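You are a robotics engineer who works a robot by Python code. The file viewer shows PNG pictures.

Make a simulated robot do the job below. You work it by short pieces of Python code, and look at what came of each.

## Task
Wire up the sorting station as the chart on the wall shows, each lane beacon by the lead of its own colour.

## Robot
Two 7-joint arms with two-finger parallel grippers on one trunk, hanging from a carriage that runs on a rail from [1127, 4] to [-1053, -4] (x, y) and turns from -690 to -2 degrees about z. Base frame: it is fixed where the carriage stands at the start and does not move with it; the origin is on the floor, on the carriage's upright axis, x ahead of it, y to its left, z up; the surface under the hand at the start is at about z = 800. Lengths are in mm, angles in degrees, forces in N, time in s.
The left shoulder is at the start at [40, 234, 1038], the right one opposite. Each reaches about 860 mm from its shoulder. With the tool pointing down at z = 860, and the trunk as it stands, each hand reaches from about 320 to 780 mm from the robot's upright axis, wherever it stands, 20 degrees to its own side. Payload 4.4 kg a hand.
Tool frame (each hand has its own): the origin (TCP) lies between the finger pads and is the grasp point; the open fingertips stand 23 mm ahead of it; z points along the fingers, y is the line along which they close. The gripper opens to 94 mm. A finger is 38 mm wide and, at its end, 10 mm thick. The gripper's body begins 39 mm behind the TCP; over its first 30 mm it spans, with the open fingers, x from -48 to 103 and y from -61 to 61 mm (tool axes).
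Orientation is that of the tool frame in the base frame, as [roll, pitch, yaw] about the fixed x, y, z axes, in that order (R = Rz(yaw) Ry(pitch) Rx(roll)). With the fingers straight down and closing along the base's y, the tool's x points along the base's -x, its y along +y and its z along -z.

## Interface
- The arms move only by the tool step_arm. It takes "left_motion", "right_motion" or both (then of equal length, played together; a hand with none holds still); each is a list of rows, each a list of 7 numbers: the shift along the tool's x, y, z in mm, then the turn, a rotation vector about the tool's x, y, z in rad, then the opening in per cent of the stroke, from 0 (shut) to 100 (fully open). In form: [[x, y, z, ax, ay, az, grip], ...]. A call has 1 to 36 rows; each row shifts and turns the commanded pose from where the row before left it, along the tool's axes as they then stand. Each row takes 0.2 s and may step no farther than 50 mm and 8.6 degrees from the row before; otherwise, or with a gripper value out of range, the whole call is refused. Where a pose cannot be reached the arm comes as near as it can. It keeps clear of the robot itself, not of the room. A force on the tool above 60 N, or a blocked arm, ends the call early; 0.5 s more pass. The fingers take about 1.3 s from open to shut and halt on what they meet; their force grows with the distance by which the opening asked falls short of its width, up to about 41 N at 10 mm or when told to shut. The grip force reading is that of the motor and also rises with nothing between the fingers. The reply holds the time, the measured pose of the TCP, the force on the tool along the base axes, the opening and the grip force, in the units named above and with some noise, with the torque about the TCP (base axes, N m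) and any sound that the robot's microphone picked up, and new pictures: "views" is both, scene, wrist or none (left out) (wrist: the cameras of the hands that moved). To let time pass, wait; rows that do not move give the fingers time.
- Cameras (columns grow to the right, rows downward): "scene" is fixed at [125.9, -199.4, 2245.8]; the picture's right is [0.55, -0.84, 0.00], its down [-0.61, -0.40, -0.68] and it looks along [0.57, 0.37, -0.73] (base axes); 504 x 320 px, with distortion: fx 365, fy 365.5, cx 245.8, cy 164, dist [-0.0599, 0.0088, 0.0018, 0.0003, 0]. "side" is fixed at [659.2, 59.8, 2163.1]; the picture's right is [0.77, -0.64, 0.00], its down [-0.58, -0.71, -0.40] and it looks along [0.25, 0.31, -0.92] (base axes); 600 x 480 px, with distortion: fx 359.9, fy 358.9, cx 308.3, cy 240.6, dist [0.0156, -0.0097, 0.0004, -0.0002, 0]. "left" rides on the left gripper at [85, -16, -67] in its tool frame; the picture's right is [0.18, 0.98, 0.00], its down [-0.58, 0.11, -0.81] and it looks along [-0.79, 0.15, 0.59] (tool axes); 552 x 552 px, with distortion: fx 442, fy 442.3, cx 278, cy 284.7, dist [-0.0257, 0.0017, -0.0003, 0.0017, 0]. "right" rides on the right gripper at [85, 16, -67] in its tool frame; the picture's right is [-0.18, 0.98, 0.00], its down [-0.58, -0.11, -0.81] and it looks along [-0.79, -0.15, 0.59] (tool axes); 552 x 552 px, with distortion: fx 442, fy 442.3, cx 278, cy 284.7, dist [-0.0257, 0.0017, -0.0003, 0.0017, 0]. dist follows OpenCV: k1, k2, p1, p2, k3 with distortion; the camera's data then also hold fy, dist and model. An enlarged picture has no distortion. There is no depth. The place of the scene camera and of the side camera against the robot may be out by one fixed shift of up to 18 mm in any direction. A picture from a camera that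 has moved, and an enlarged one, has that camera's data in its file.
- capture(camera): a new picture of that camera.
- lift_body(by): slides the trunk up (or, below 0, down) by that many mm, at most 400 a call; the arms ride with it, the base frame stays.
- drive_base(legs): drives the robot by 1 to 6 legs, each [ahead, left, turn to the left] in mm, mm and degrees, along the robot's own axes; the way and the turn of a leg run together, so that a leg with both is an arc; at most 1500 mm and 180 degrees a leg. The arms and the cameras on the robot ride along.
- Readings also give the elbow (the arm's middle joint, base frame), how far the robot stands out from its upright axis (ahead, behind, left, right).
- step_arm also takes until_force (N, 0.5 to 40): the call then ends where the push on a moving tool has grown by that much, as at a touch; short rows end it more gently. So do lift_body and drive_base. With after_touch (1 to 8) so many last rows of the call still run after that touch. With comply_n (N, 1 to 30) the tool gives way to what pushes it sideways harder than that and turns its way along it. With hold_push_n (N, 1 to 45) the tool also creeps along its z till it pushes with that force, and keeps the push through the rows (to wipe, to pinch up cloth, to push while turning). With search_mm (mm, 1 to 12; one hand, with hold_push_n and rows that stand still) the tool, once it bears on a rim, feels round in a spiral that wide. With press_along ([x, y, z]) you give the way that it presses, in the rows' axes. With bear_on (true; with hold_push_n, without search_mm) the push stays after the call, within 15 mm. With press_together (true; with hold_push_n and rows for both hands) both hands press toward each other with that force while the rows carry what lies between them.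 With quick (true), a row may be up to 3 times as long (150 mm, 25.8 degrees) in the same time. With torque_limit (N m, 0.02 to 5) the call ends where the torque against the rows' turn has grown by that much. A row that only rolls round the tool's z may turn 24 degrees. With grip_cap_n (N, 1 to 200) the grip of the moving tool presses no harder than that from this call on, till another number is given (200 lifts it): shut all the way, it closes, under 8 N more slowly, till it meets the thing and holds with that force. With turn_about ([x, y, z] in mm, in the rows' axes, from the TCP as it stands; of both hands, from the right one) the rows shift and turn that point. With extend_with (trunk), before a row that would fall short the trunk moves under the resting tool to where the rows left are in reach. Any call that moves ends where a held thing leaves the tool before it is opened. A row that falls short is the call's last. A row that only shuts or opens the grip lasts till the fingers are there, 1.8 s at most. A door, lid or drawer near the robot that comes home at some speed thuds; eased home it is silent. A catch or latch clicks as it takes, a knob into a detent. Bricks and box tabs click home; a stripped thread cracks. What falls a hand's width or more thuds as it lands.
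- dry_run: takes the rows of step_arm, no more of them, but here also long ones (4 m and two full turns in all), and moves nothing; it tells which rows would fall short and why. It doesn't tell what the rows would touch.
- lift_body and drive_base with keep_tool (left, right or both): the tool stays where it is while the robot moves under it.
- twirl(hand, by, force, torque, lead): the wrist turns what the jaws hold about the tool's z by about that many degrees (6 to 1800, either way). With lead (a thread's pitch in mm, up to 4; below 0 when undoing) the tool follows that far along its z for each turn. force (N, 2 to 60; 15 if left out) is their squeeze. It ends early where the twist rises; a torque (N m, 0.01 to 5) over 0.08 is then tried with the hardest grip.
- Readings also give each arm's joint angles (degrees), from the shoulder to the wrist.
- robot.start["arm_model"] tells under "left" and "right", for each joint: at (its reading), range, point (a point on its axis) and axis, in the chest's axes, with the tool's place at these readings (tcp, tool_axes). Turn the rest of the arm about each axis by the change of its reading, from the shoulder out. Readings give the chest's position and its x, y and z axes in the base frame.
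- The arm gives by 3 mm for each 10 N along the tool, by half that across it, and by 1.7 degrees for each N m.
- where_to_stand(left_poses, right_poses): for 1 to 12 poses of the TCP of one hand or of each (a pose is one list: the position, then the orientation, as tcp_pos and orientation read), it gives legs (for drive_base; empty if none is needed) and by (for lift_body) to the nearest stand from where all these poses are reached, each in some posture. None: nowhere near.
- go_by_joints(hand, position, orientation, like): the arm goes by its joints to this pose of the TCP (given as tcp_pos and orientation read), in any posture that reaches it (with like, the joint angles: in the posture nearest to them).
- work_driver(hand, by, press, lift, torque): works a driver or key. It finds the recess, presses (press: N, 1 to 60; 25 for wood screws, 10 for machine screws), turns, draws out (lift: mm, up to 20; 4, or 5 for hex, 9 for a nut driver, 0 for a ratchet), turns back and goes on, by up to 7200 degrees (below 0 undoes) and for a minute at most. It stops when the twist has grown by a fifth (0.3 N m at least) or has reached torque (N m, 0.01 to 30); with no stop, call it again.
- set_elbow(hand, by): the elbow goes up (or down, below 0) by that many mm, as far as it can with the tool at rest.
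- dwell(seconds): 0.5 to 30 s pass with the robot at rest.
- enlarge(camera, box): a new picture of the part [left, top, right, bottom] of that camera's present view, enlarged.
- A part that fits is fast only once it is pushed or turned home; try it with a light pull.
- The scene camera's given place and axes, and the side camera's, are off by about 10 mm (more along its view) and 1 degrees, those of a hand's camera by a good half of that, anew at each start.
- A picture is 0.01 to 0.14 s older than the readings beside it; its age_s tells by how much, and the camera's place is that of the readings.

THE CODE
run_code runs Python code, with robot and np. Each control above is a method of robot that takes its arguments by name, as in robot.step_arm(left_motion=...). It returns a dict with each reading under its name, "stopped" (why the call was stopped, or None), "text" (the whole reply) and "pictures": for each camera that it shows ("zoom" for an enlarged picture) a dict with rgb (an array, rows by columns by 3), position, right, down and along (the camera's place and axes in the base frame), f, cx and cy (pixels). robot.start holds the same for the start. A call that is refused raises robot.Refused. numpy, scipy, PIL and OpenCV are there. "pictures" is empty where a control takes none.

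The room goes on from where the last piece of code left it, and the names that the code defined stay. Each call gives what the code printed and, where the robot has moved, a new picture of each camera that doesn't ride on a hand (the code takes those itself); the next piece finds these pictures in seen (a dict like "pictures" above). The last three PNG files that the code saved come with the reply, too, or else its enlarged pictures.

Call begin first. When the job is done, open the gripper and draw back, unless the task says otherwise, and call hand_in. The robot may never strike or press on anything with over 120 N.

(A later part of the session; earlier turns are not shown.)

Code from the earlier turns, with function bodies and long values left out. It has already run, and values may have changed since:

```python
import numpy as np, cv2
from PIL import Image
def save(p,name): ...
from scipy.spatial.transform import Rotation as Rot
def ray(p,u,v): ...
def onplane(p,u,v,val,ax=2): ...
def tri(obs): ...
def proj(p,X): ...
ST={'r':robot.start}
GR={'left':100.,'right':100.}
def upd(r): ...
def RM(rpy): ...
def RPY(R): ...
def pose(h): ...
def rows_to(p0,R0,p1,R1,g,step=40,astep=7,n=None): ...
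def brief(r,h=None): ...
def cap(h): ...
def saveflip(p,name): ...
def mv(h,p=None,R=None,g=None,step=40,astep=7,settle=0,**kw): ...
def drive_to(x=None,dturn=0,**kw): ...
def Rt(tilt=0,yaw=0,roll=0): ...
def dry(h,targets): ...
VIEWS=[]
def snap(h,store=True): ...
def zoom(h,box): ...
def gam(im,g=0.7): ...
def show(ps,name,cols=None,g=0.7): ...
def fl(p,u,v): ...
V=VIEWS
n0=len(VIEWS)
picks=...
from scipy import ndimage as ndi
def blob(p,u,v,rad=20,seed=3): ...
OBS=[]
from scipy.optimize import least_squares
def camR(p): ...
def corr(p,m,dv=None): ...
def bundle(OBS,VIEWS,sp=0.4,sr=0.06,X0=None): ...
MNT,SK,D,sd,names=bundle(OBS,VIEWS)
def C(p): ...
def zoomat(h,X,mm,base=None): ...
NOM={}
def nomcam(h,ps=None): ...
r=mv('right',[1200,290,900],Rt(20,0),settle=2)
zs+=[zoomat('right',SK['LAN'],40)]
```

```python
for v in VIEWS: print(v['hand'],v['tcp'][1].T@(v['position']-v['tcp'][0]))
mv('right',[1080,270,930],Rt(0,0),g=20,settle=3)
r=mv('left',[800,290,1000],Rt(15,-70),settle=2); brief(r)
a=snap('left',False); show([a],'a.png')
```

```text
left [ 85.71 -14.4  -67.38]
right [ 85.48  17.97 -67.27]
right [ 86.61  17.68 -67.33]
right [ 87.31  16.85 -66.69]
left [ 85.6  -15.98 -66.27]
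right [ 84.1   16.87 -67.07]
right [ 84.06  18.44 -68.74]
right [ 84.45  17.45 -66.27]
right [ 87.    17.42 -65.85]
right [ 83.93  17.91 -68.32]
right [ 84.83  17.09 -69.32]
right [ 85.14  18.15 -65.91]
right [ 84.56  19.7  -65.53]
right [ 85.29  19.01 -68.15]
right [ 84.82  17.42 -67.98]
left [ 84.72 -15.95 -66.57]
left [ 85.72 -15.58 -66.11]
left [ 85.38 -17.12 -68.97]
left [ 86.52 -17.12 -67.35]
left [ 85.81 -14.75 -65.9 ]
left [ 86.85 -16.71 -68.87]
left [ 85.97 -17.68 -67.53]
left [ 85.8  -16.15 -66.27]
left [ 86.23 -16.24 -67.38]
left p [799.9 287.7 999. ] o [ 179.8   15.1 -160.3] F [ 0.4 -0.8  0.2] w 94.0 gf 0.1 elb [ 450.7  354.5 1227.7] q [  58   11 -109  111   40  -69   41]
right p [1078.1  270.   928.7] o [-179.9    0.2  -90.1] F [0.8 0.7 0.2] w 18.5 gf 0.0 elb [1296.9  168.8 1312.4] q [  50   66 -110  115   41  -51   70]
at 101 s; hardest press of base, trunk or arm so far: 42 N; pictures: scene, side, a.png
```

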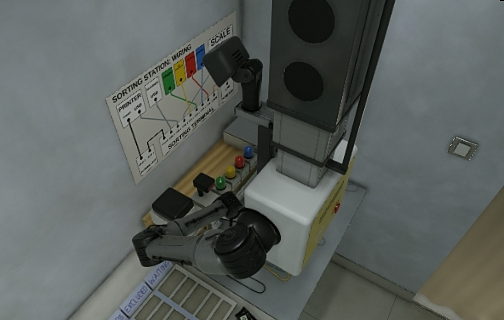

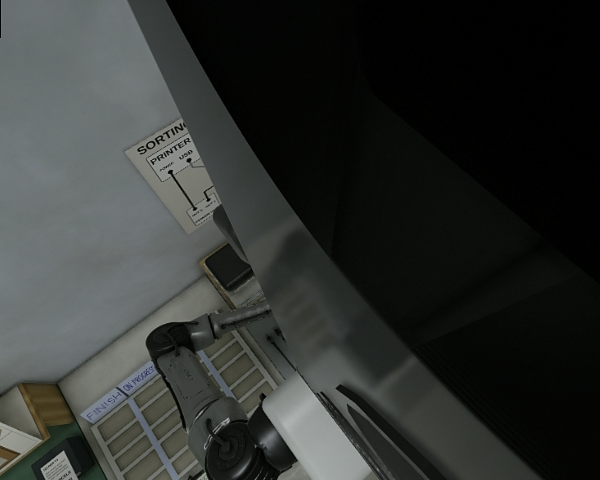

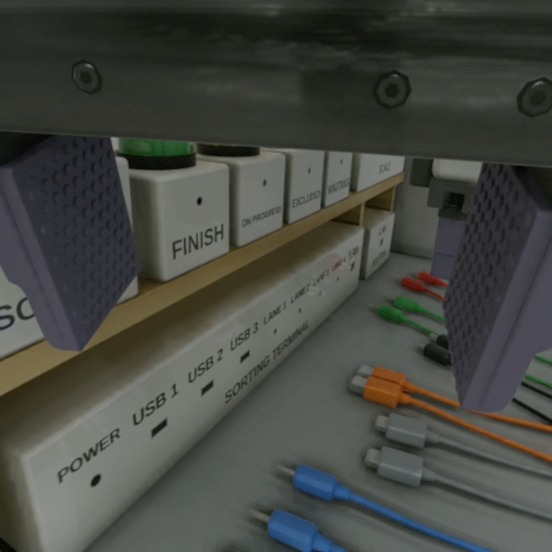

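```python
N0={'left':np.array([85,-16,-67.]),'right':np.array([85,16,-67.])}
for i,v in enumerate(VIEWS):
    p,R=v['tcp']; h=v['hand']
    print(i,h,p,'dpos',v['position']-p-R@N0[h],'drot',np.degrees(Rot.from_matrix(camR(v)@(R@NOM[h][1]).T).as_rotvec()),'D',D[i][:3])
r=mv('left',[850,230,900],Rt(22,-80),settle=2); brief(r)
a=snap('left',False); show([a],'a.png')
```

```text
0 left [ 743.6  259.6 1080.5] dpos [-1.6  -0.77  0.24] drot [-0.09 -0.08  0.1 ] D [ 0.06  0.03 -0.09]
1 right [ 999.6  258.8 1081. ] dpos [-1.97 -0.51  0.18] drot [ 0.05 -0.08 -0.09] D [-0.   -0.05  0.04]
2 right [1060.1  260.2 1061.2] dpos [-2.32 -0.39  0.05] drot [-0.16 -0.02 -0.1 ] D [ 0.03  0.45 -0.25]
3 right [1095.   262.  1039.3] dpos [-2.33 -0.85  0.1 ] drot [ 0.07 -0.15  0.07] D [-0.14  0.34 -0.12]
4 left [ 803.4  257.8 1019.3] dpos [-0.02 -0.85 -0.41] drot [0.03 0.06 0.02] D [ 0.17  0.2  -0.04]
5 right [1055.2  258.8 1022. ] dpos [-0.86  0.84 -0.33] drot [ 0.11 -0.03 -0.1 ] D [-1.13 -0.6   0.13]
6 right [951.6 268.4 960.7] dpos [-2.45  0.63  1.86] drot [-0.03  0.08  0.01] D [ 1.02 -0.48 -0.55]
7 right [901.2 270.3 930.9] dpos [-1.63  0.03 -0.55] drot [-0.01 -0.01 -0.06] D [-0.25 -0.21  0.17]
8 right [959.1 280.9 920.6] dpos [-2.35 -1.   -0.9 ] drot [ 0.   -0.13 -0.06] D [0.75 0.38 0.44]
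9 right [1060.1  260.2  948.4] dpos [-2.27  0.5   1.07] drot [-0.02  0.14  0.04] D [ 0.35 -0.8   0.01]
10 right [1130.1  289.8  930.2] dpos [-1.03 -0.4   2.32] drot [-0.05  0.04 -0.02] D [-0.5  -0.37 -0.86]
11 right [1199.7  278.2  951.1] dpos [-2.02  0.76 -1.08] drot [0.06 0.05 0.13] D [-0.29  0.03  0.55]
12 right [1220.6  291.7  990.2] dpos [-3.91 -0.21 -0.85] drot [-0.04 -0.05 -0.  ] D [0.72 0.11 0.01]
13 right [1099.2  280.4  998.3] dpos [-2.25 -2.27  0.51] drot [-0.06 -0.18  0.03] D [-0.16  0.68  0.15]
14 right [1099.1  288.6 1019.6] dpos [-1.27  0.65  0.98] drot [0.01 0.15 0.14] D [ 0.43 -0.12  0.12]
15 left [678.5 271.  980.5] dpos [ 0.04  0.35 -0.37] drot [-0.01 -0.02  0.01] D [-0.05 -0.43 -0.16]
16 left [739.6 279.8 928.6] dpos [-0.24 -0.58 -1.04] drot [ 0.13  0.09 -0.09] D [0.42 0.3  0.28]
17 left [719.3 281.9 919.1] dpos [ 1.1  -1.26  1.58] drot [ 0.    0.02 -0.02] D [-0.31 -0.26 -0.03]
18 left [819.8 259.1 952.1] dpos [ 1.15 -1.53  0.05] drot [-0.06 -0.01 -0.07] D [-0.28  0.14  0.18]
19 left [861.4 289.2 930.7] dpos [-0.79 -1.26 -1.11] drot [-0.01  0.02  0.  ] D [0.37 0.13 0.24]
20 left [900.4 280.9 958.6] dpos [ 0.08 -2.44  1.22] drot [ 0.07  0.06 -0.04] D [-0.47  0.31 -0.24]
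21 left [858.6 290.2 991.4] dpos [ 1.7  -0.99  0.42] drot [-0.11  0.04  0.13] D [-0.22 -0.09 -0.24]
22 left [ 830.5  278.5 1000.3] dpos [-0.08 -0.65 -0.87] drot [ 0.04 -0.03 -0.01] D [-0.17 -0.07  0.21]
23 left [ 759.8  290.5 1018.5] dpos [ 0.45 -1.18  0.38] drot [ 0.03 -0.04 -0.06] D [-0.09  0.18 -0.14]
left p [850.  231.7 900.3] o [ 179.8   22.  -169.8] F [-0.1  0.2  0.2] w 94.0 gf 0.1 elb [ 495.2  305.7 1168.7] q [  46    4 -116   96   28  -55   36]
right p [1078.2  270.5  928.9] o [-179.9    0.3  -90.1] F [ 0.  -0.2  0. ] w 18.5 gf 0.1 elb [1297.1  170.2 1314.5] q [  50   66 -110  115   41  -51   70]
at 102 s; hardest press of base, trunk or arm so far: 42 N; pictures: scene, side, a.png
```

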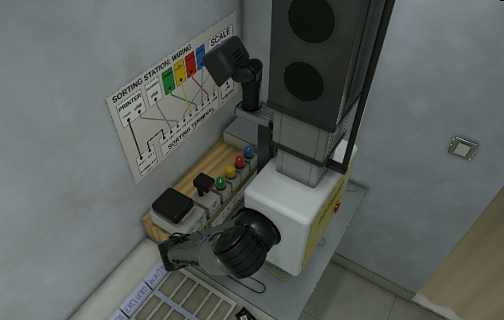

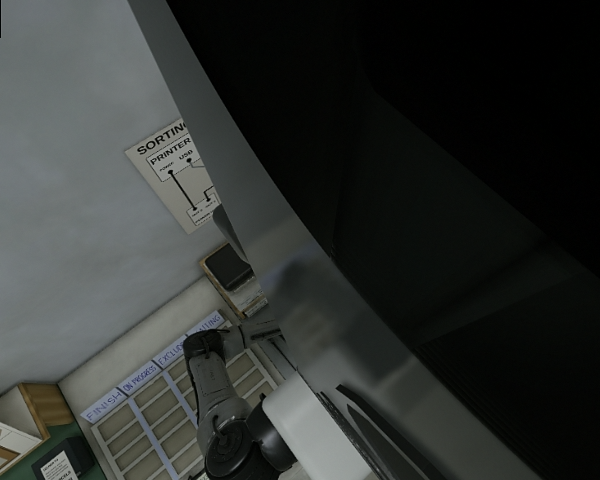

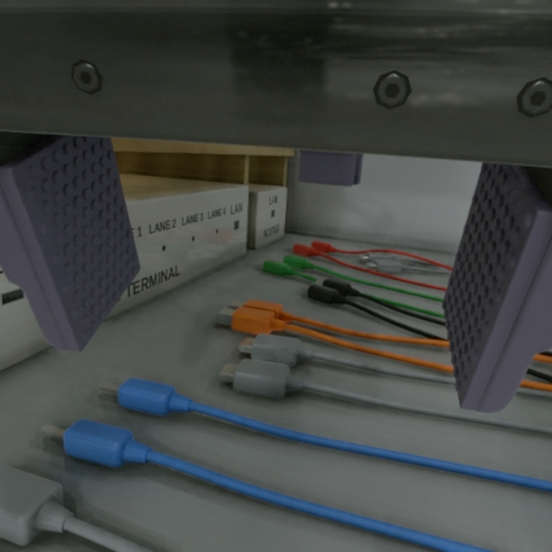

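```python
mv('left',[800,250,960],Rt(25,-85))
r=mv('right',[1100,280,865],Rt(20,0),settle=2); brief(r)
a=snap('left',False)
z=zoomat('left',[1100,235,895],230)
def draw(p,pts,col=(255,0,0),r=2,im=None):
    im=p['rgb'].copy() if im is None else im
    for u,v in proj(C(p),pts):
        if abs(u)<5000 and abs(v)<5000: cv2.circle(im,(int(round(u)),int(round(v))),r,col,-1)
    q=dict(p); q['rgb']=im; return q
p,R=pose('right')
pts=np.array([[19,19,23],[-19,19,23],[0,19,0],[-48,30,-39],[103,30,-39],[-48,30,-69],[103,30,-69],[85,16,-67]])@R.T+p
show([a,draw(z,pts)],'a.png')
```

```text
left p [800.8 250.3 959.9] o [-179.9   25.  -175.3] F [ 0.1 -0.7 -0.2] w 94.0 gf 0.0 elb [ 439.7  340.7 1213.7] q [  55   13 -117  110   31  -53   33]
right p [1101.1  280.3  865.3] o [-179.9   19.9  -90.1] F [ 0.1  0.5 -0.2] w 18.5 gf 0.1 elb [1284.3  141.1 1274.8] q [  35   64 -104  105    3  -40   94]
at 104 s; hardest press of base, trunk or arm so far: 42 N; pictures: scene, side, a.png
```

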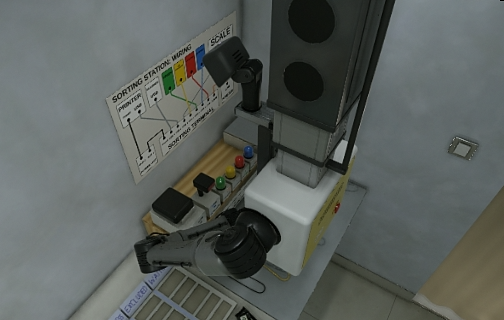

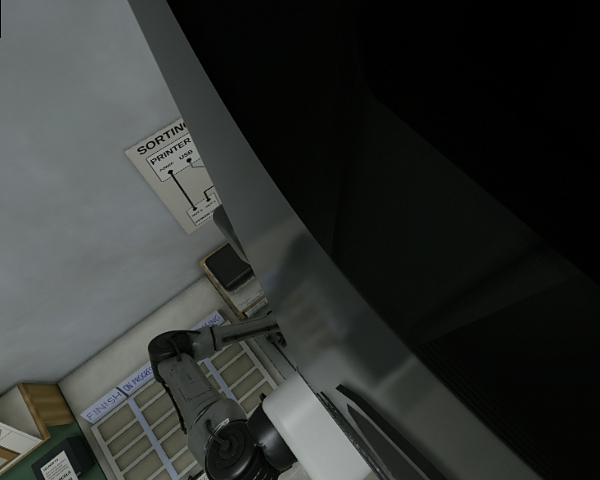

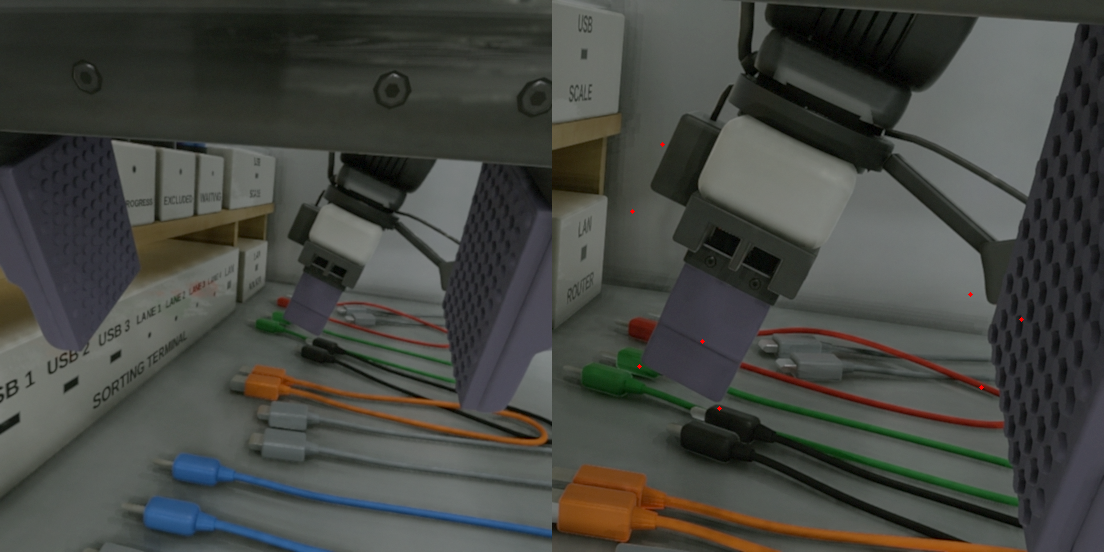

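```python
def toolpt(z,u,v,ps,yt):
    p,R=ps; o,d=ray(*fl(C(z),u,v)); o=R.T@(o-p); d=R.T@d; return o+d*(yt-o[1])/d[1]
ps=pose('right')
for n,uv,yt in [('tipF',(642,366),17),('tipR',(724,403),17),('housF',(673,240),45),('housR',(794,298),45),('boxlow',(651,186),18),('boxup',(683,115),18),('flange',(731,100),10),('cable',(740,60),0)]:
    print(n,toolpt(z,uv[0]-552,uv[1],ps,yt))
mv('right',[1180,280,980],Rt(0,0),g=100)
r=mv('left',[810,300,880],Rt(15,-85),settle=2); brief(r,'left')
Z1=[zoomat('left',X,60) for X in ([880,310,806],[960,275,806],[1035,305,806],[1130,285,806])]
show(Z1,'a.png',2)
```

```text
tipF [-18.07  17.    23.34]
tipR [20.13 17.   20.78]
housF [-26.09  45.   -39.79]
housR [ 24.94  45.   -40.81]
boxlow [-47.    18.   -49.41]
boxup [-47.17  18.   -81.49]
flange [-33.02  10.   -94.4 ]
cable [ -37.91    0.   -109.81]
left p [809.5 300.  878.7] o [ 179.9   15.1 -174.9] F [ 0.2  0.2 -0.3] w 94.0 gf 0.1 elb [ 490.3  339.7 1206.4] q [  54    5 -120   88   44  -48   23]
at 107 s; hardest press of base, trunk or arm so far: 42 N; pictures: scene, side, a.png
```

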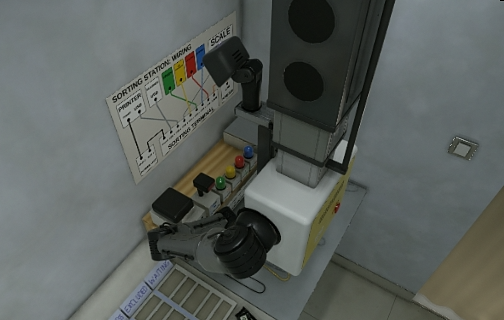

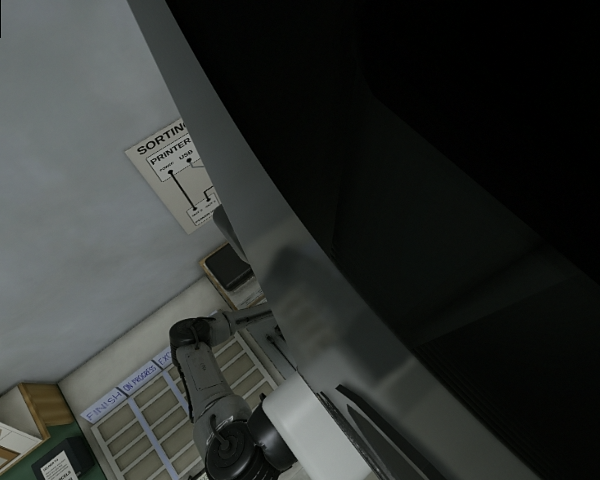

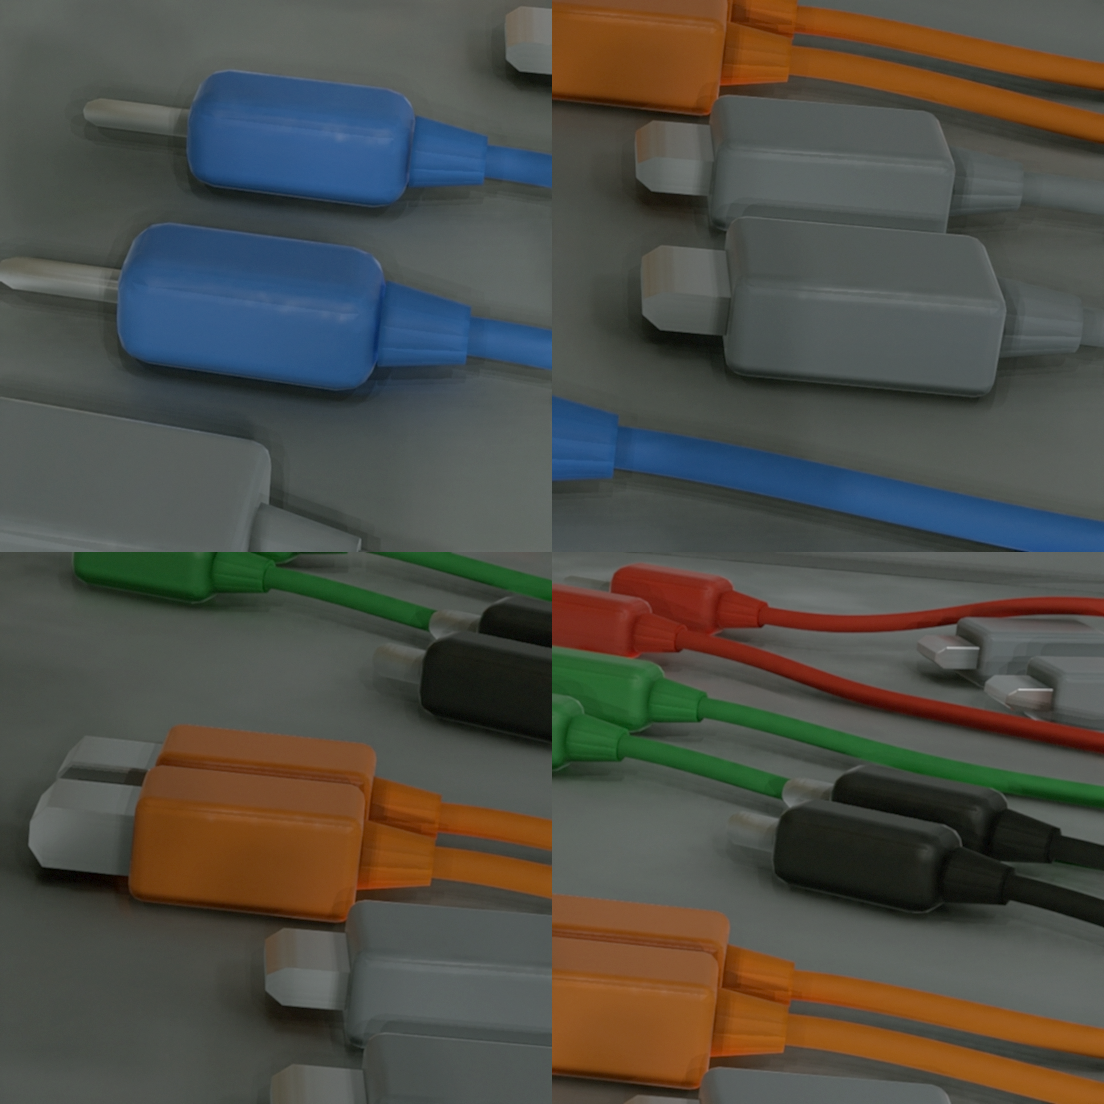

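```python
MASK={}
def mkmask():
    for h,poly in dict(right=[(100,200),(420,175),(398,285),(455,372),(490,368),(551,290),(551,551),(0,551),(0,360),(50,432),(98,430),(114,330),(85,205)],
                       left=[(120,148),(475,170),(436,300),(455,418),(505,418),(551,365),(551,551),(0,551),(0,270),(50,358),(88,356),(147,272)]).items():
        m=np.zeros((552,552),np.uint8); cv2.fillPoly(m,[np.array(poly,np.int32)],255); MASK[h]=m[::-1,::-1].copy()
mkmask()
def ortho(ps,x0,x1,y0,y1,z=806,s=2.0,grid=20,g=0.65,usemask=True,lab=True):
    xs=np.arange(x0,x1,1/s); ys=np.arange(y1,y0,-1/s); XX,YY=np.meshgrid(xs,ys)
    P=np.stack([XX.ravel(),YY.ravel(),np.full(XX.size,float(z))],1)
    out=np.zeros(XX.shape+(3,),np.uint8); best=np.zeros(XX.shape)
    for p in ps:
        q=C(p); Q=P-q['position']; dz=Q@q['along']; xn=Q@q['right']/dz; yn=Q@q['down']/dz
        if p.get('dist') is not None:
            k1,k2,p1,p2,_=p['dist']; r2=xn*xn+yn*yn; f=1+k1*r2+k2*r2*r2
            xd=xn*f+2*p1*xn*yn+p2*(r2+2*xn*xn); yd=yn*f+p1*(r2+2*yn*yn)+2*p2*xn*yn
        else: xd,yd=xn,yn
        u=(xd*p['f']+p['cx']).reshape(XX.shape).astype(np.float32); v=(yd*p.get('fy',p['f'])+p['cy']).reshape(XX.shape).astype(np.float32)
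        im=cv2.remap(p['rgb'],u,v,cv2.INTER_CUBIC)
        un=(xn*442+278).reshape(XX.shape).astype(np.float32); vn=(yn*442+284.7).reshape(XX.shape).astype(np.float32)
        ok=(u>1)&(u<550)&(v>1)&(v<550)&(dz.reshape(XX.shape)>20)&((xn*xn+yn*yn).reshape(XX.shape)<1)
        if usemask: ok&=cv2.remap(MASK[p['hand']],un,vn,cv2.INTER_NEAREST,borderMode=cv2.BORDER_REPLICATE)>0
        d=np.linalg.norm(Q,axis=1); sc=(p['f']/d*(np.abs(Q[:,2])/d)**2).reshape(XX.shape)*ok
        m=sc>best; out[m]=im[m]; best[m]=sc[m]
    out=gam(out,g)
    if grid:
        ov=out.copy()
        for x in range(int(np.ceil(x0/grid)*grid),int(x1),grid):
            u=int(round((x-x0)*s)); cv2.line(ov,(u,0),(u,out.shape[0]),(255,255,255),1)
        for y in range(int(np.ceil(y0/grid)*grid),int(y1),grid):
            v=int(round((y1-y)*s)); cv2.line(ov,(0,v),(out.shape[1],v),(255,255,255),1)
        out=cv2.addWeighted(ov,0.2,out,0.8,0)
        if lab:
            for x in range(int(np.ceil(x0/grid)*grid),int(x1),grid): cv2.putText(out,str(x),(int((x-x0)*s)-14,12),0,0.4,(255,255,0),1)
            for y in range(int(np.ceil(y0/grid)*grid),int(y1),grid): cv2.putText(out,str(y),(0,int((y1-y)*s)+4),0,0.4,(255,255,0),1)
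    return out
def survey(ptsL,ptsR):
    ps=[]
    for h,pts in (('left',ptsL),('right',ptsR)):
        for p,R in pts:
            r=mv(h,p,R,settle=1); ps.append(snap(h,False)); print(h,r[h+'_tcp_pos'],r[h+'_elbow'],r[h+'_orientation'])
    return ps
mv('left',[780,270,1000],Rt(0,0))
T=[([730,230,1020],Rt(-28,-8)),([730,110,1000],Rt(-28,-8)),([900,110,1000],Rt(-28,-8)),([900,230,1020],Rt(-28,-8)),([700,230,1020],Rt(-28,-8))]
U=[([1270,220,1020],Rt(-25,5)),([1270,110,1000],Rt(-25,5)),([1090,110,1000],Rt(-28,8)),([1090,230,1020],Rt(-28,8))]
dry('left',T); dry('right',U)
```

```text
every row is in reach
every row is in reach
at 110 s; hardest press of base, trunk or arm so far: 42 N; pictures: scene, side
```

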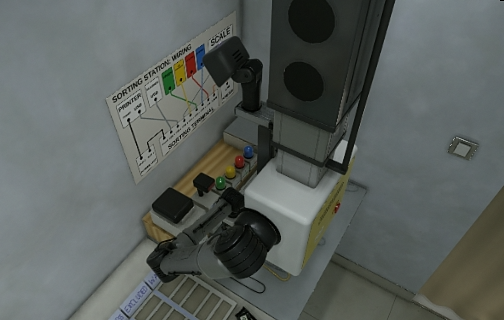

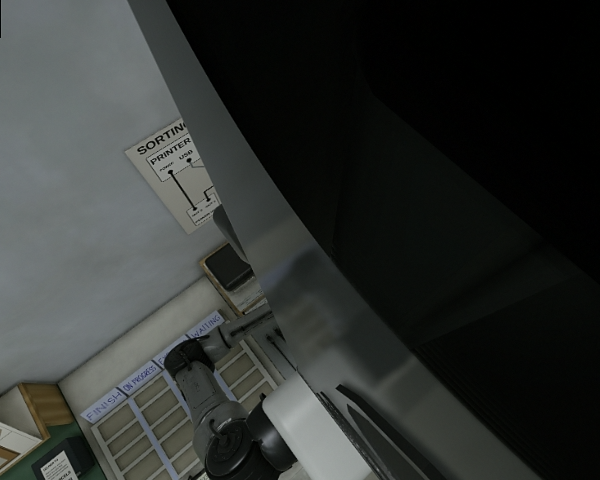

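```python
PS=survey(T,U)
Image.fromarray(ortho(PS,620,1430,0,410,s=2.0,grid=50)).save('a.png')
```

```text
left [730.0, 228.7, 1020.2] [412.8, 293.9, 1169.6] [-179.4, -28.2, -98.4]
left [729.7, 111.7, 999.3] [419.3, 247.2, 1127.6] [179.8, -28.0, -98.1]
left [900.6, 110.2, 999.0] [588.2, 236.7, 1131.0] [180.0, -27.9, -97.8]
left [900.0, 229.4, 1019.9] [585.5, 288.4, 1164.9] [180.0, -28.1, -97.7]
left [700.2, 230.5, 1020.6] [386.3, 280.2, 1166.2] [179.9, -28.0, -98.0]
right [1268.1, 219.0, 1020.6] [1336.8, 77.2, 1407.9] [180.0, -25.0, -84.8]
right [1269.5, 112.4, 1000.0] [1337.3, 30.0, 1425.7] [-180.0, -24.8, -84.9]
right [1091.2, 109.6, 999.4] [1319.4, 123.4, 1355.9] [179.9, -28.4, -82.0]
right [1091.9, 229.9, 1020.0] [1303.4, 174.9, 1355.9] [-179.9, -27.7, -82.3]
at 123 s; hardest press of base, trunk or arm so far: 42 N; pictures: scene, side, a.png
```

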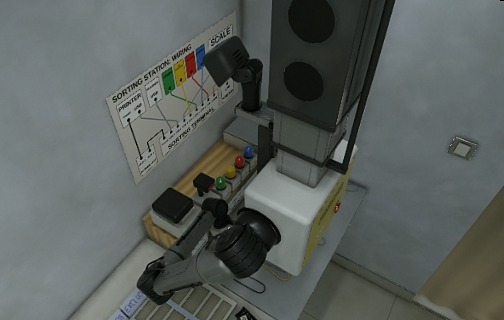

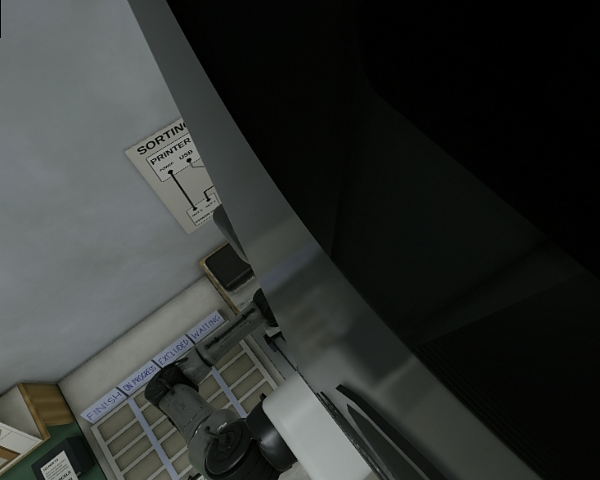

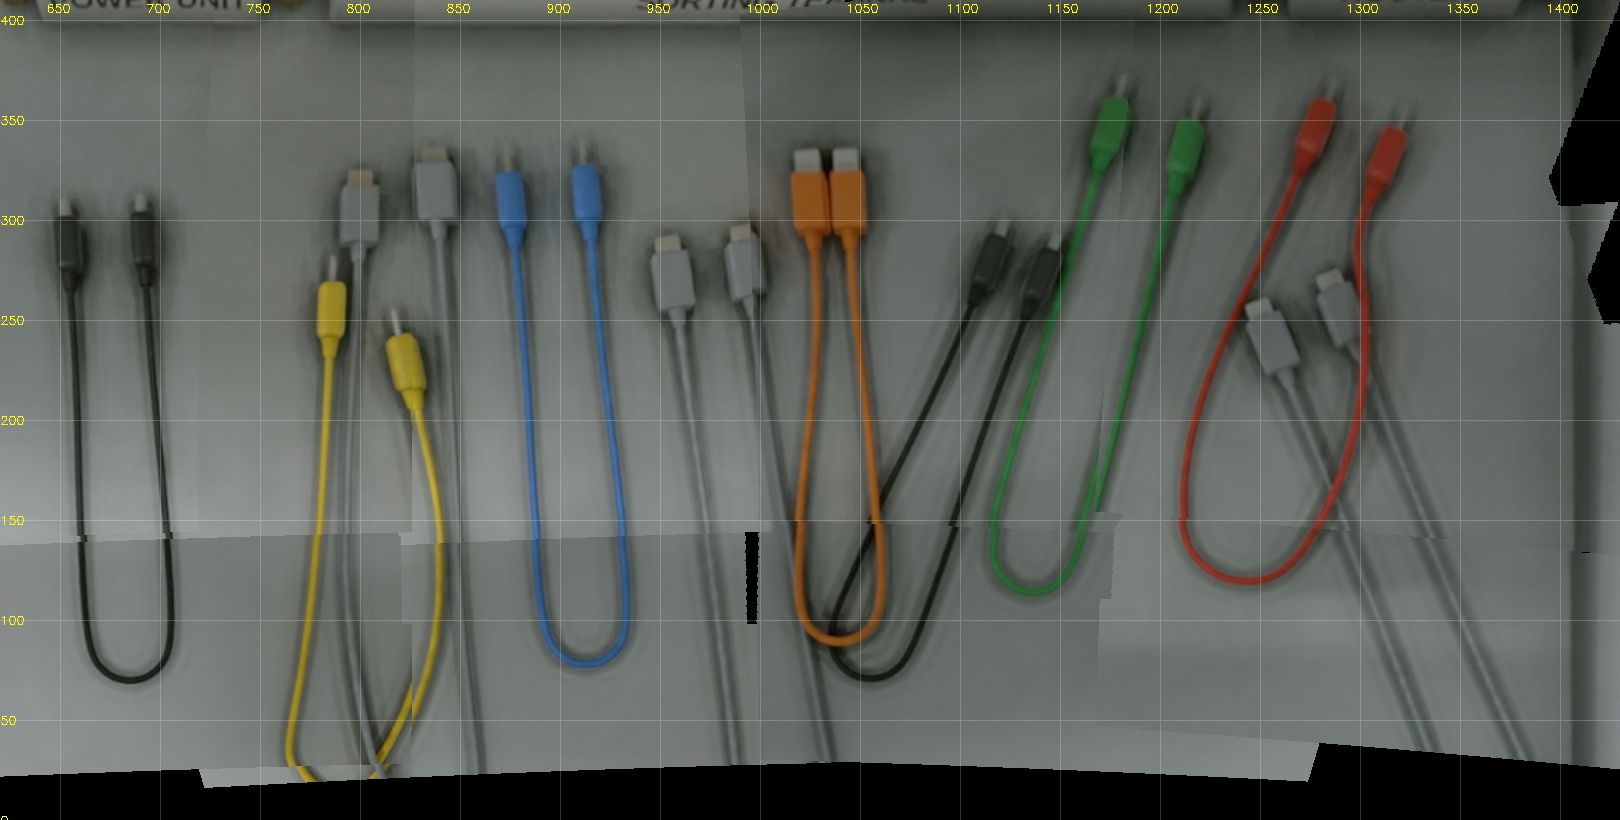

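```python
def pct(w): return float(np.clip(w/94*100,0,100))
def shift(h,d,n=1,settle=0,**kw):
    p,R=pose(h); d=R.T@np.array(d,float)/n
    rows=[[*map(float,d),0,0,0,GR[h]]]*n+[[0,0,0,0,0,0,GR[h]]]*settle
    return upd(robot.step_arm(**{h+'_motion':rows},**kw))
def goto(h,p,R,g=None,tol=1.2,**kw):
    r=mv(h,p,R,g,**kw)
    if r['stopped']: return r
    pp,RR=pose(h)
    if np.linalg.norm(pp-p)>tol or np.degrees(Rot.from_matrix(RR.T@R).magnitude())>0.3: r=mv(h,p,R,settle=1,**kw)
    return r
mv('right',[1150,250,1000],Rt(0))
for h,xy in (('left',(735,350)),('right',(1090,350))):
    for t in (22,):
        mv(h,[xy[0],xy[1]-30,900],Rt(t),g=pct(24))
        goto(h,np.array([xy[0],xy[1],836.]),Rt(t))
        a=snap(h,False); p,R=pose(h); w=ST['r'][h+'_width']/2
        pts=np.array([[sx*19,sy*w,zz] for sx in (1,-1) for sy in (1,-1) for zz in (22,10,0)])@R.T+p
        z=zoomat(h,p+R@[0,0,15],70)
        nz=dict(z); nc=nomcam(h); 
        for k in ('position','right','down','along'): nz[k]=nc[k]
        globals()['im_'+h]=draw(nz,pts)
        r=shift(h,[0,0,-14],n=14,until_force=3); print(r['text'].split('\n')[0],r['stopped']); brief(r,h)
        r=upd(robot.dwell(seconds=0.5)); brief(r,h)
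        p,R=pose(h); print('corner',p+R@[19,0,22])
        shift(h,[0,0,30]); mv(h,[xy[0],260,950],Rt(t))
show([im_left,im_right],'a.png')
```

```text
t: 129.8 stopped in row 9 (left hand): the force on the tool changed by as much as was asked; the commanded pose now lies on the row's line, as far along as the tool got
left p [736.  349.3 827.5] o [-180.   22.  -90.] F [-0.6 -1.1  0.8] w 23.9 gf 0.2 elb [ 445.3  253.2 1125.2] q [  35   12 -100   81   11  -68   96]
STOPPED stopped in row 9 (left hand): the force on the tool changed by as much as was asked; the commanded pose now lies on the row's line, as far along as the tool got
left p [736.  349.3 827.5] o [-179.9   22.   -90. ] F [0.  0.3 0.7] w 23.9 gf 0.0 elb [ 445.3  253.2 1125.2] q [  35   12 -100   81   11  -68   96]
corner [736.04 339.92 799.98]
t: 137.2 stopped in row 9 (right hand): the force on the tool changed by as much as was asked; the commanded pose now lies on the row's line, as far along as the tool got
right p [1090.2  349.3  829.7] o [-179.9   22.4  -90.2] F [ 0.3 -0.1 -0.1] w 24.2 gf 0.0 elb [1255.5  183.2 1242.9] q [  38   55 -104   91    7  -35   93]
STOPPED stopped in row 9 (right hand): the force on the tool changed by as much as was asked; the commanded pose now lies on the row's line, as far along as the tool got
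right p [1090.2  349.3  829.7] o [-179.9   22.4  -90.2] F [ 0.4 -0.5  0.8] w 24.2 gf 0.0 elb [1255.5  183.2 1242.9] q [  38   55 -104   91    7  -35   93]
corner [1090.21  340.12  802.12]
at 140 s; hardest press of base, trunk or arm so far: 42 N; pictures: scene, side, a.png
```

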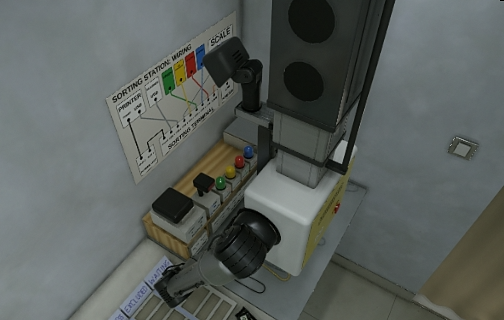

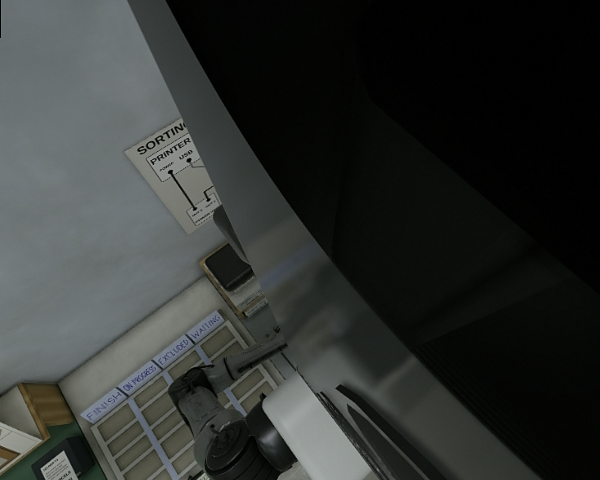

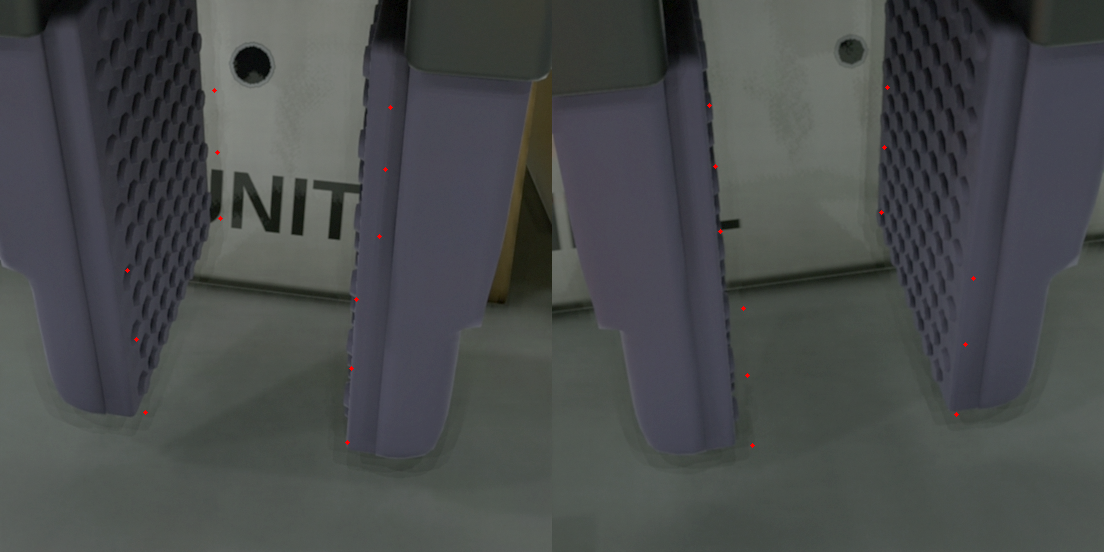

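```python
print('shelf top corner',tri([fl(C(V[15]),152,229),fl(C(V[16]),759-552,149),fl(C(V[0]),143,341),fl(C(V[23]),1241-1104,1333-1104)]))
print('shelf low corner',tri([fl(C(V[15]),153,254),fl(C(V[16]),759-552,172),fl(C(V[0]),145,357)]))
PY=lambda x: 401.3+0.0039*(x-665)
for n in ('SCAN','BG','SCALE','PUSB'):
    for i,nn,u,v in OBS:
        if nn==n: print(n,onplane(C(V[i]),u,v,PY(SK[n][0]),1))
def plook(h,x,y,yaw=0,size=90,z=806,tilt=-25,hgt=905):
    # look down at the place (x,y) and give a plan view
    R=Rt(tilt,yaw); t,Rm=NOM[h]; al=(R@Rm)[:,2]; c=R@t
    camz=hgt+c[2]; cam=np.array([x,y,z])-al*(z-camz)/al[2]
    r=mv(h,cam-c,R,g=100,settle=2)
    zz=zoomat(h,[x,y,z],size*1.15); n=snap(h,False)
    return [zz,n]
ps=plook('left',675,290,yaw=-10)
brief(ST['r'],'left')
Image.fromarray(ortho(ps,630,720,245,335,s=8,grid=10)).save('a.png')
```

```text
shelf top corner (array([622.73, 401.6 , 934.43]), [1.5, 1.3, 0.2, 0.6])
shelf low corner (array([622.52, 400.98, 920.52]), [0.8, 0.6, 0.5])
SCAN [820.18 401.9  976.26]
BG [910.1  402.25 976.36]
SCALE [1290.01  403.71  977.19]
PUSB [725.06 401.53 976.45]
PUSB [725.36 401.53 976.42]
left p [682.5 232.1 906.4] o [-179.6  -24.8 -100.2] F [ 0.2 -0.2  0.8] w 94.0 gf 0.1 elb [ 383.8  251.6 1144.5] q [ 35  22 -92  99  59 -86  71]
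at 142 s; hardest press of base, trunk or arm so far: 42 N; pictures: scene, side, a.png
```

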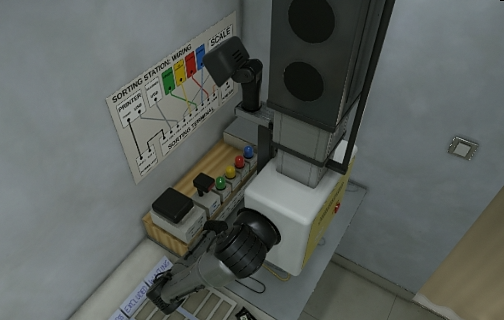

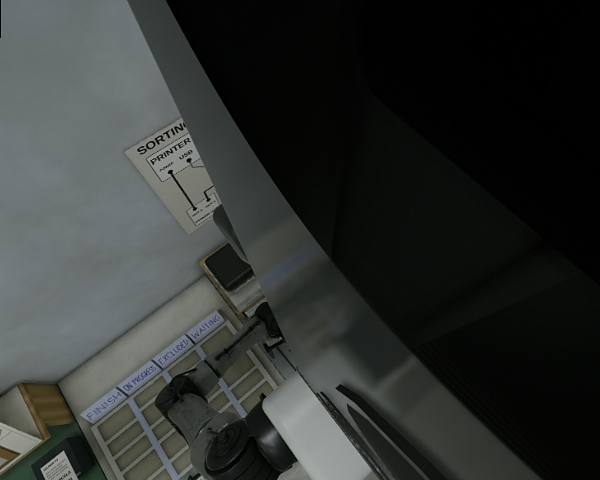

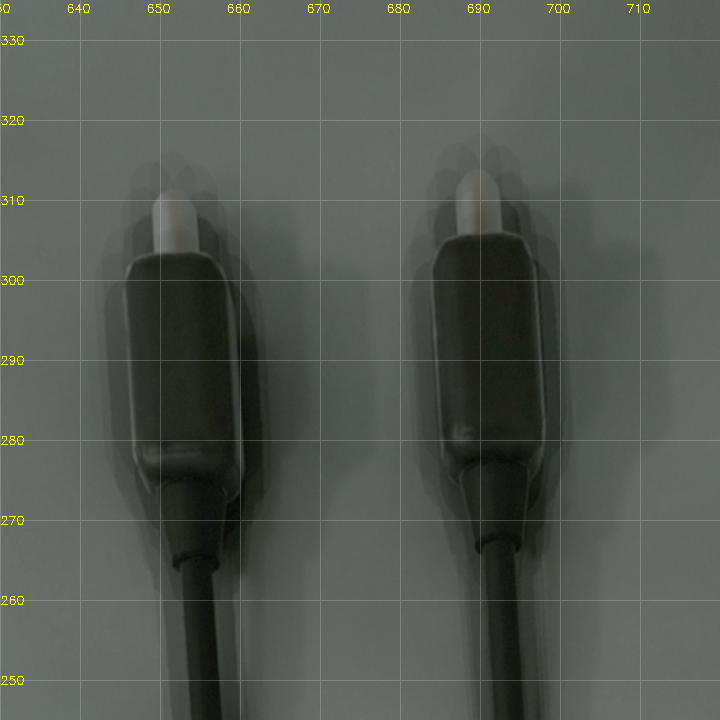

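```python
SK['SCAN']=np.array([820.2,401.9,976.4]); SK['BG']=np.array([910.1,402.3,976.5]); SK['SCALE']=np.array([1290.,403.7,977.2]); SK['PUSB']=np.array([725.2,401.5,976.4])
KIND=dict(barrel=dict(nose=9.5,w=13,h=13),jack=dict(nose=14,w=12.5,h=12.5),usb=dict(nose=9,w=19,h=12),lan=dict(nose=14,w=18,h=15))
BIAS={'left':np.array([-0.3,0,0]),'right':np.array([-1.4,0,0])}   # true = reading + BIAS
HELD={}
def tpose(h):
    p,R=pose(h); return p+BIAS[h],R
def tgoto(h,p,R,**kw): return goto(h,np.array(p,float)-BIAS[h],R,**kw)
def pregrasp(h,tip,end,kind,tilt=22,Dg=37.5,gap=5,up=18,side=0):
    k=KIND[kind]; tip=np.array([*tip,0.]); end=np.array([*end,0.]); d=(tip-end)/np.linalg.norm(tip-end)
    yaw=np.degrees(np.arctan2(d[1],d[0]))-90; yaw=(yaw+180)%360-180
    R=Rt(tilt,yaw); c=tip-(k['nose']+Dg)*d+side*np.array([d[1],-d[0],0]); c[2]=800.5
    P=c-R@[19,0,22]
    p0,_=tpose(h)
    mv(h,np.array([P[0],P[1],max(P[2]+60,min(p0[2],P[2]+90))])-BIAS[h],R,g=pct(k['w']+2*gap))
    r=tgoto(h,P+[0,0,up],R)
    tip[2]=800+k['h']/2
    HELD[h]=dict(kind=kind,tipw=tip,tilt=tilt,P=P,R=R,d=d)
    return r
def down_close(h,close=True):
    H=HELD[h]; p,_=tpose(h); dz=p[2]-H['P'][2]
    if dz>7:
        r=shift(h,[0,0,-(dz-5)],n=int(np.ceil((dz-5)/3)),until_force=4)
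        if r['stopped']: print('early stop',tpose(h)[0]-H['P']); return r
    r=shift(h,[0,0,-9],n=9,until_force=3)
    p,R=tpose(h); print('touch',bool(r['stopped']),'off',p-H['P'],'F',r[h+'_force'])
    if not close or p[2]-H['P'][2]>2.6: print('not closed'); return r
    GR[h]=0; r=upd(robot.step_arm(**{h+'_motion':[[0,0,0,0,0,0,0]]*3}))
    p,R=tpose(h); c=p+R@[19,0,22]
    t=H['tipw'].copy(); t[2]=c[2]+KIND[H['kind']]['h']/2-0.2
    tt=R.T@(t-p); tt[1]=0; H['tip']=tt; H['ax']=R.T@H['d']
    print('w',r[h+'_width'],'gf',r[h+'_grip_force'],'F',r[h+'_force'],'tip in tool',tt)
    return r
def look_from(h,X,az,dist=260,tilt=12,g=100):
    # put the camera of hand h so that it looks at X, heading az (deg from +y, left positive)
    t,Rm=NOM[h]; R=Rt(tilt,0); al=(R@Rm)[:,2]; az0=np.degrees(np.arctan2(-al[0],al[1]))
    R=Rt(tilt,az-az0); al=(R@Rm)[:,2]
    P=np.array(X)-al*dist-R@t
    return P,R
pregrasp('left',(651.8,311),(654.5,264.5),'barrel')
a=zoomat('left',[652,295,806],70)
r=down_close('left')
b=zoomat('left',[652,295,806],70)
r=shift('left',[0,0,36],n=4,settle=1); brief(r,'left')
p,R=tpose('left'); X=p+R@HELD['left']['tip']; print(X)
P,Ro=look_from('right',X,75,300); print(P)
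show([a,b],'a.png')
dry('right',[([P[0]+50,P[1],P[2]+40],Ro),(P,Ro)])
```

```text
touch True off [1.52 1.66 0.58] F [-0.5, -0.2, 0.9]
w 11.5 gf 40.9 F [-0.6, 0.3, 0.5] tip in tool [-25.74   0.    32.93]
left p [653.9 274.  865.7] o [-179.7   21.6  -86.2] F [-0.6  0.9 -0.3] w 11.5 gf 41.4 elb [ 352.7  205.3 1131.1] q [ 29  27 -98 104   3 -77 100]
[651.38 309.99 844.56]
[820.07 266.57 920.63]
every row is in reach
at 151 s; hardest press of base, trunk or arm so far: 42 N; pictures: scene, side, a.png
```

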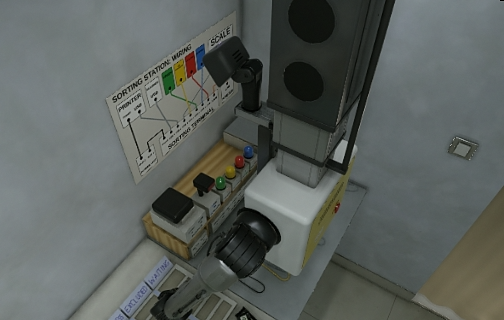

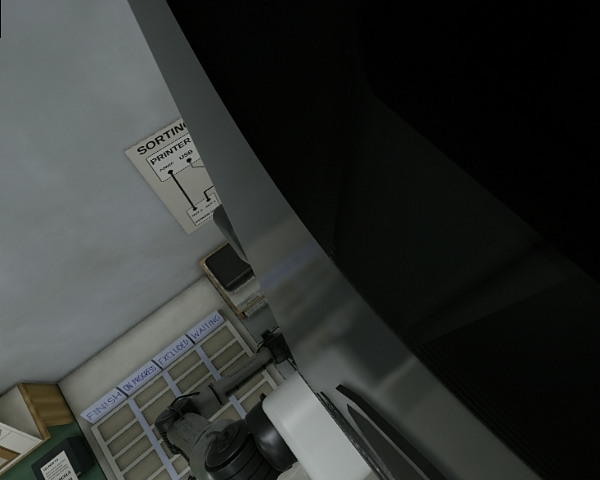

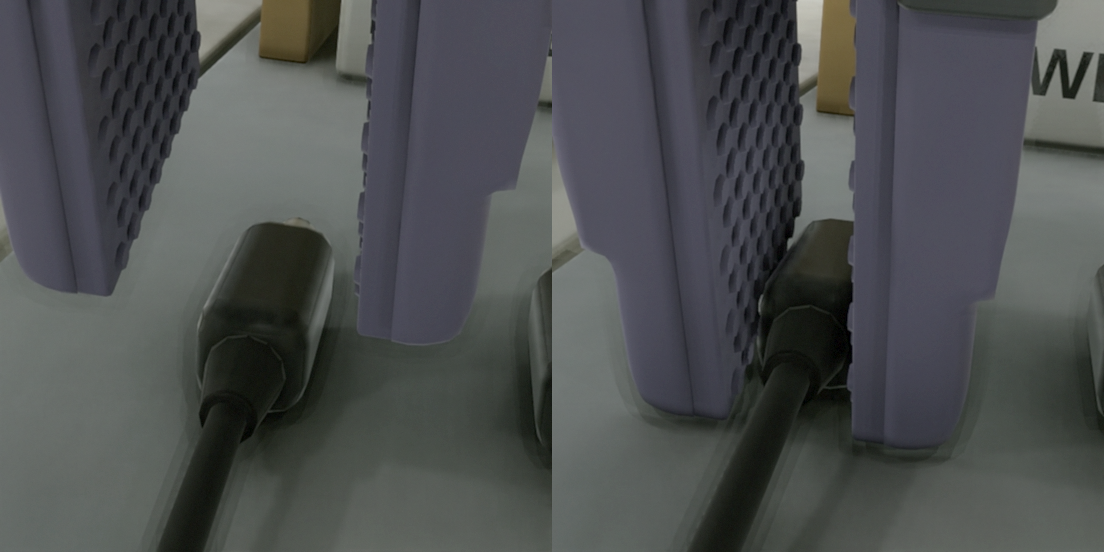

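```python
PYAW=0.22
def sock_pose(h,name,back,d=(0,0)):
    H=HELD[h]; ax=H['ax']/np.linalg.norm(H['ax'])
    tilt=np.degrees(np.arctan2(ax[2],-ax[0])); yw=np.degrees(np.arcsin(ax[1]))
    R=Rt(tilt,PYAW-yw*0)
    X=SK[name]+np.array([d[0],-back,d[1]])
    return X-R@H['tip'],R
def obs(o,h,name,mm=70,extra=None):
    p,R=tpose(h); X=p+R@HELD[h]['tip']
    z=zoomat(o,(X+SK[name])/2+[0,-10,0],mm)
    return z,draw(draw(z,[X],r=2),[SK[name]],(0,255,0),r=2)
P,R=sock_pose('left','OUT2',8)
tgoto('left',P+[0,-30,0],R); r=tgoto('left',P,R); brief(r,'left')
Po,Ro=look_from('right',SK['OUT2']+[0,-15,0],62,320); print(Po)
mv('right',Po+[60,0,30],Ro,g=100); r=mv('right',Po,Ro,settle=2); brief(r,'right')
z,zd=obs('right','left','OUT2',80); w=zoomat('left',SK['OUT2'],70); n=snap('right',False)
show([zd,draw(w,[SK['OUT2']],(0,255,0)),n],'a.png')
```

```text
left p [669.9 356.2 863. ] o [179.6  21.8 -90.2] F [ 0.3 -0.5 -0.4] w 11.5 gf 41.2 elb [ 375.6  245.6 1144.9] q [ 36  23 -97  94  12 -70  92]
[839.39 297.63 925.94]
right p [840.2 297.3 925.8] o [-179.8   12.1  -18.6] F [-0.4  0.2  0.9] w 94.1 gf 0.0 elb [1148.3  310.5 1255.4] q [  59   34 -121  113   34  -52   32]
at 158 s; hardest press of base, trunk or arm so far: 42 N; pictures: scene, side, a.png
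```

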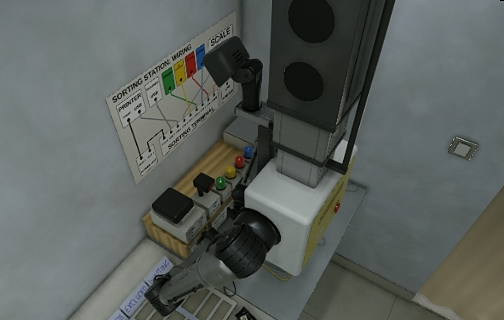

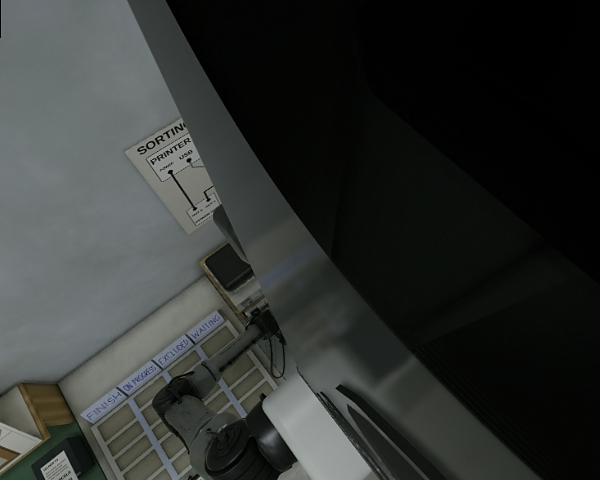

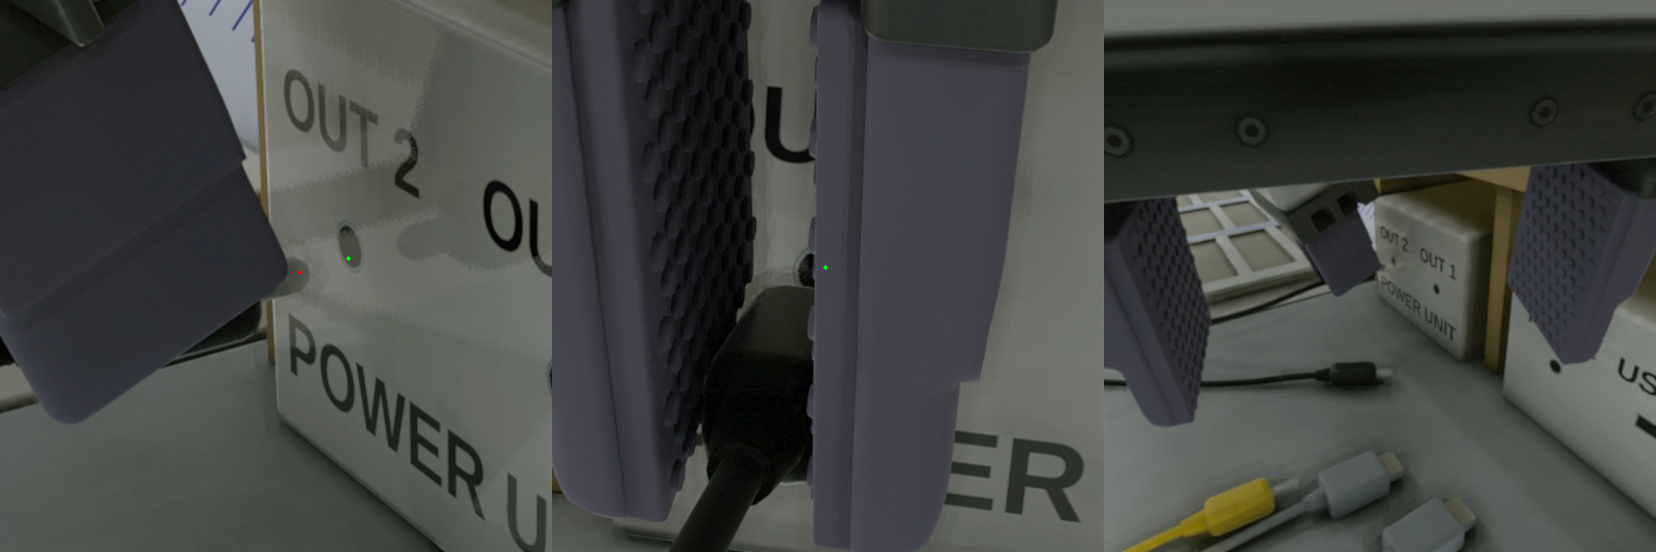

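```python
def tipw(h):
    p,R=tpose(h); return p+R@HELD[h]['tip']
r=shift('left',[-0.8,4,1.3],n=2,settle=1); print(tipw('left')-SK['OUT2'])
z1,zd1=obs('right','left','OUT2',50); w1=zoomat('left',SK['OUT2'],50); n=snap('left',False)
for i in range(8):
    r=shift('left',[0,1.5,0],n=2,settle=2,until_force=5); print(tipw('left')-SK['OUT2'],r['left_force'],r['left_wrist_torque'],r['stopped'] and 'stop',[l for l in r['text'].split('\n') if 'sound' in l])
    if r['stopped'] or r['left_force'][1]<-5: break
z2,zd2=obs('right','left','OUT2',50)
show([z1,w1,n,z2],'a.png',2)
```

```text
[-0.92 -4.09  0.89]
[-0.72 -1.59  1.79] [-0.1, -0.4, -1.2] [0.0, 0.0, 0.04] None []
[-1.42 -2.29  1.39] [0.3, 0.5, 0.0] [-0.02, -0.02, 0.03] None []
[-0.92  0.61 -0.21] [0.0, 0.9, 0.1] [0.01, 0.0, 0.02] None []
[1.6  0.94 1.05] [1.2, -1.7, 0.1] [-0.01, 0.01, -0.04] None []
[-0.4   1.71  1.29] [0.1, -2.8, -0.4] [0.0, -0.01, -0.01] None []
[-0.53  2.17  1.23] [0.0, -3.2, 0.6] [-0.02, 0.01, -0.02] None []
[-0.9   4.63  1.07] [1.5, -5.7, 1.2] [-0.03, -0.05, -0.04] None []
at 166 s; hardest press of base, trunk or arm so far: 42 N; pictures: scene, side, a.png
```

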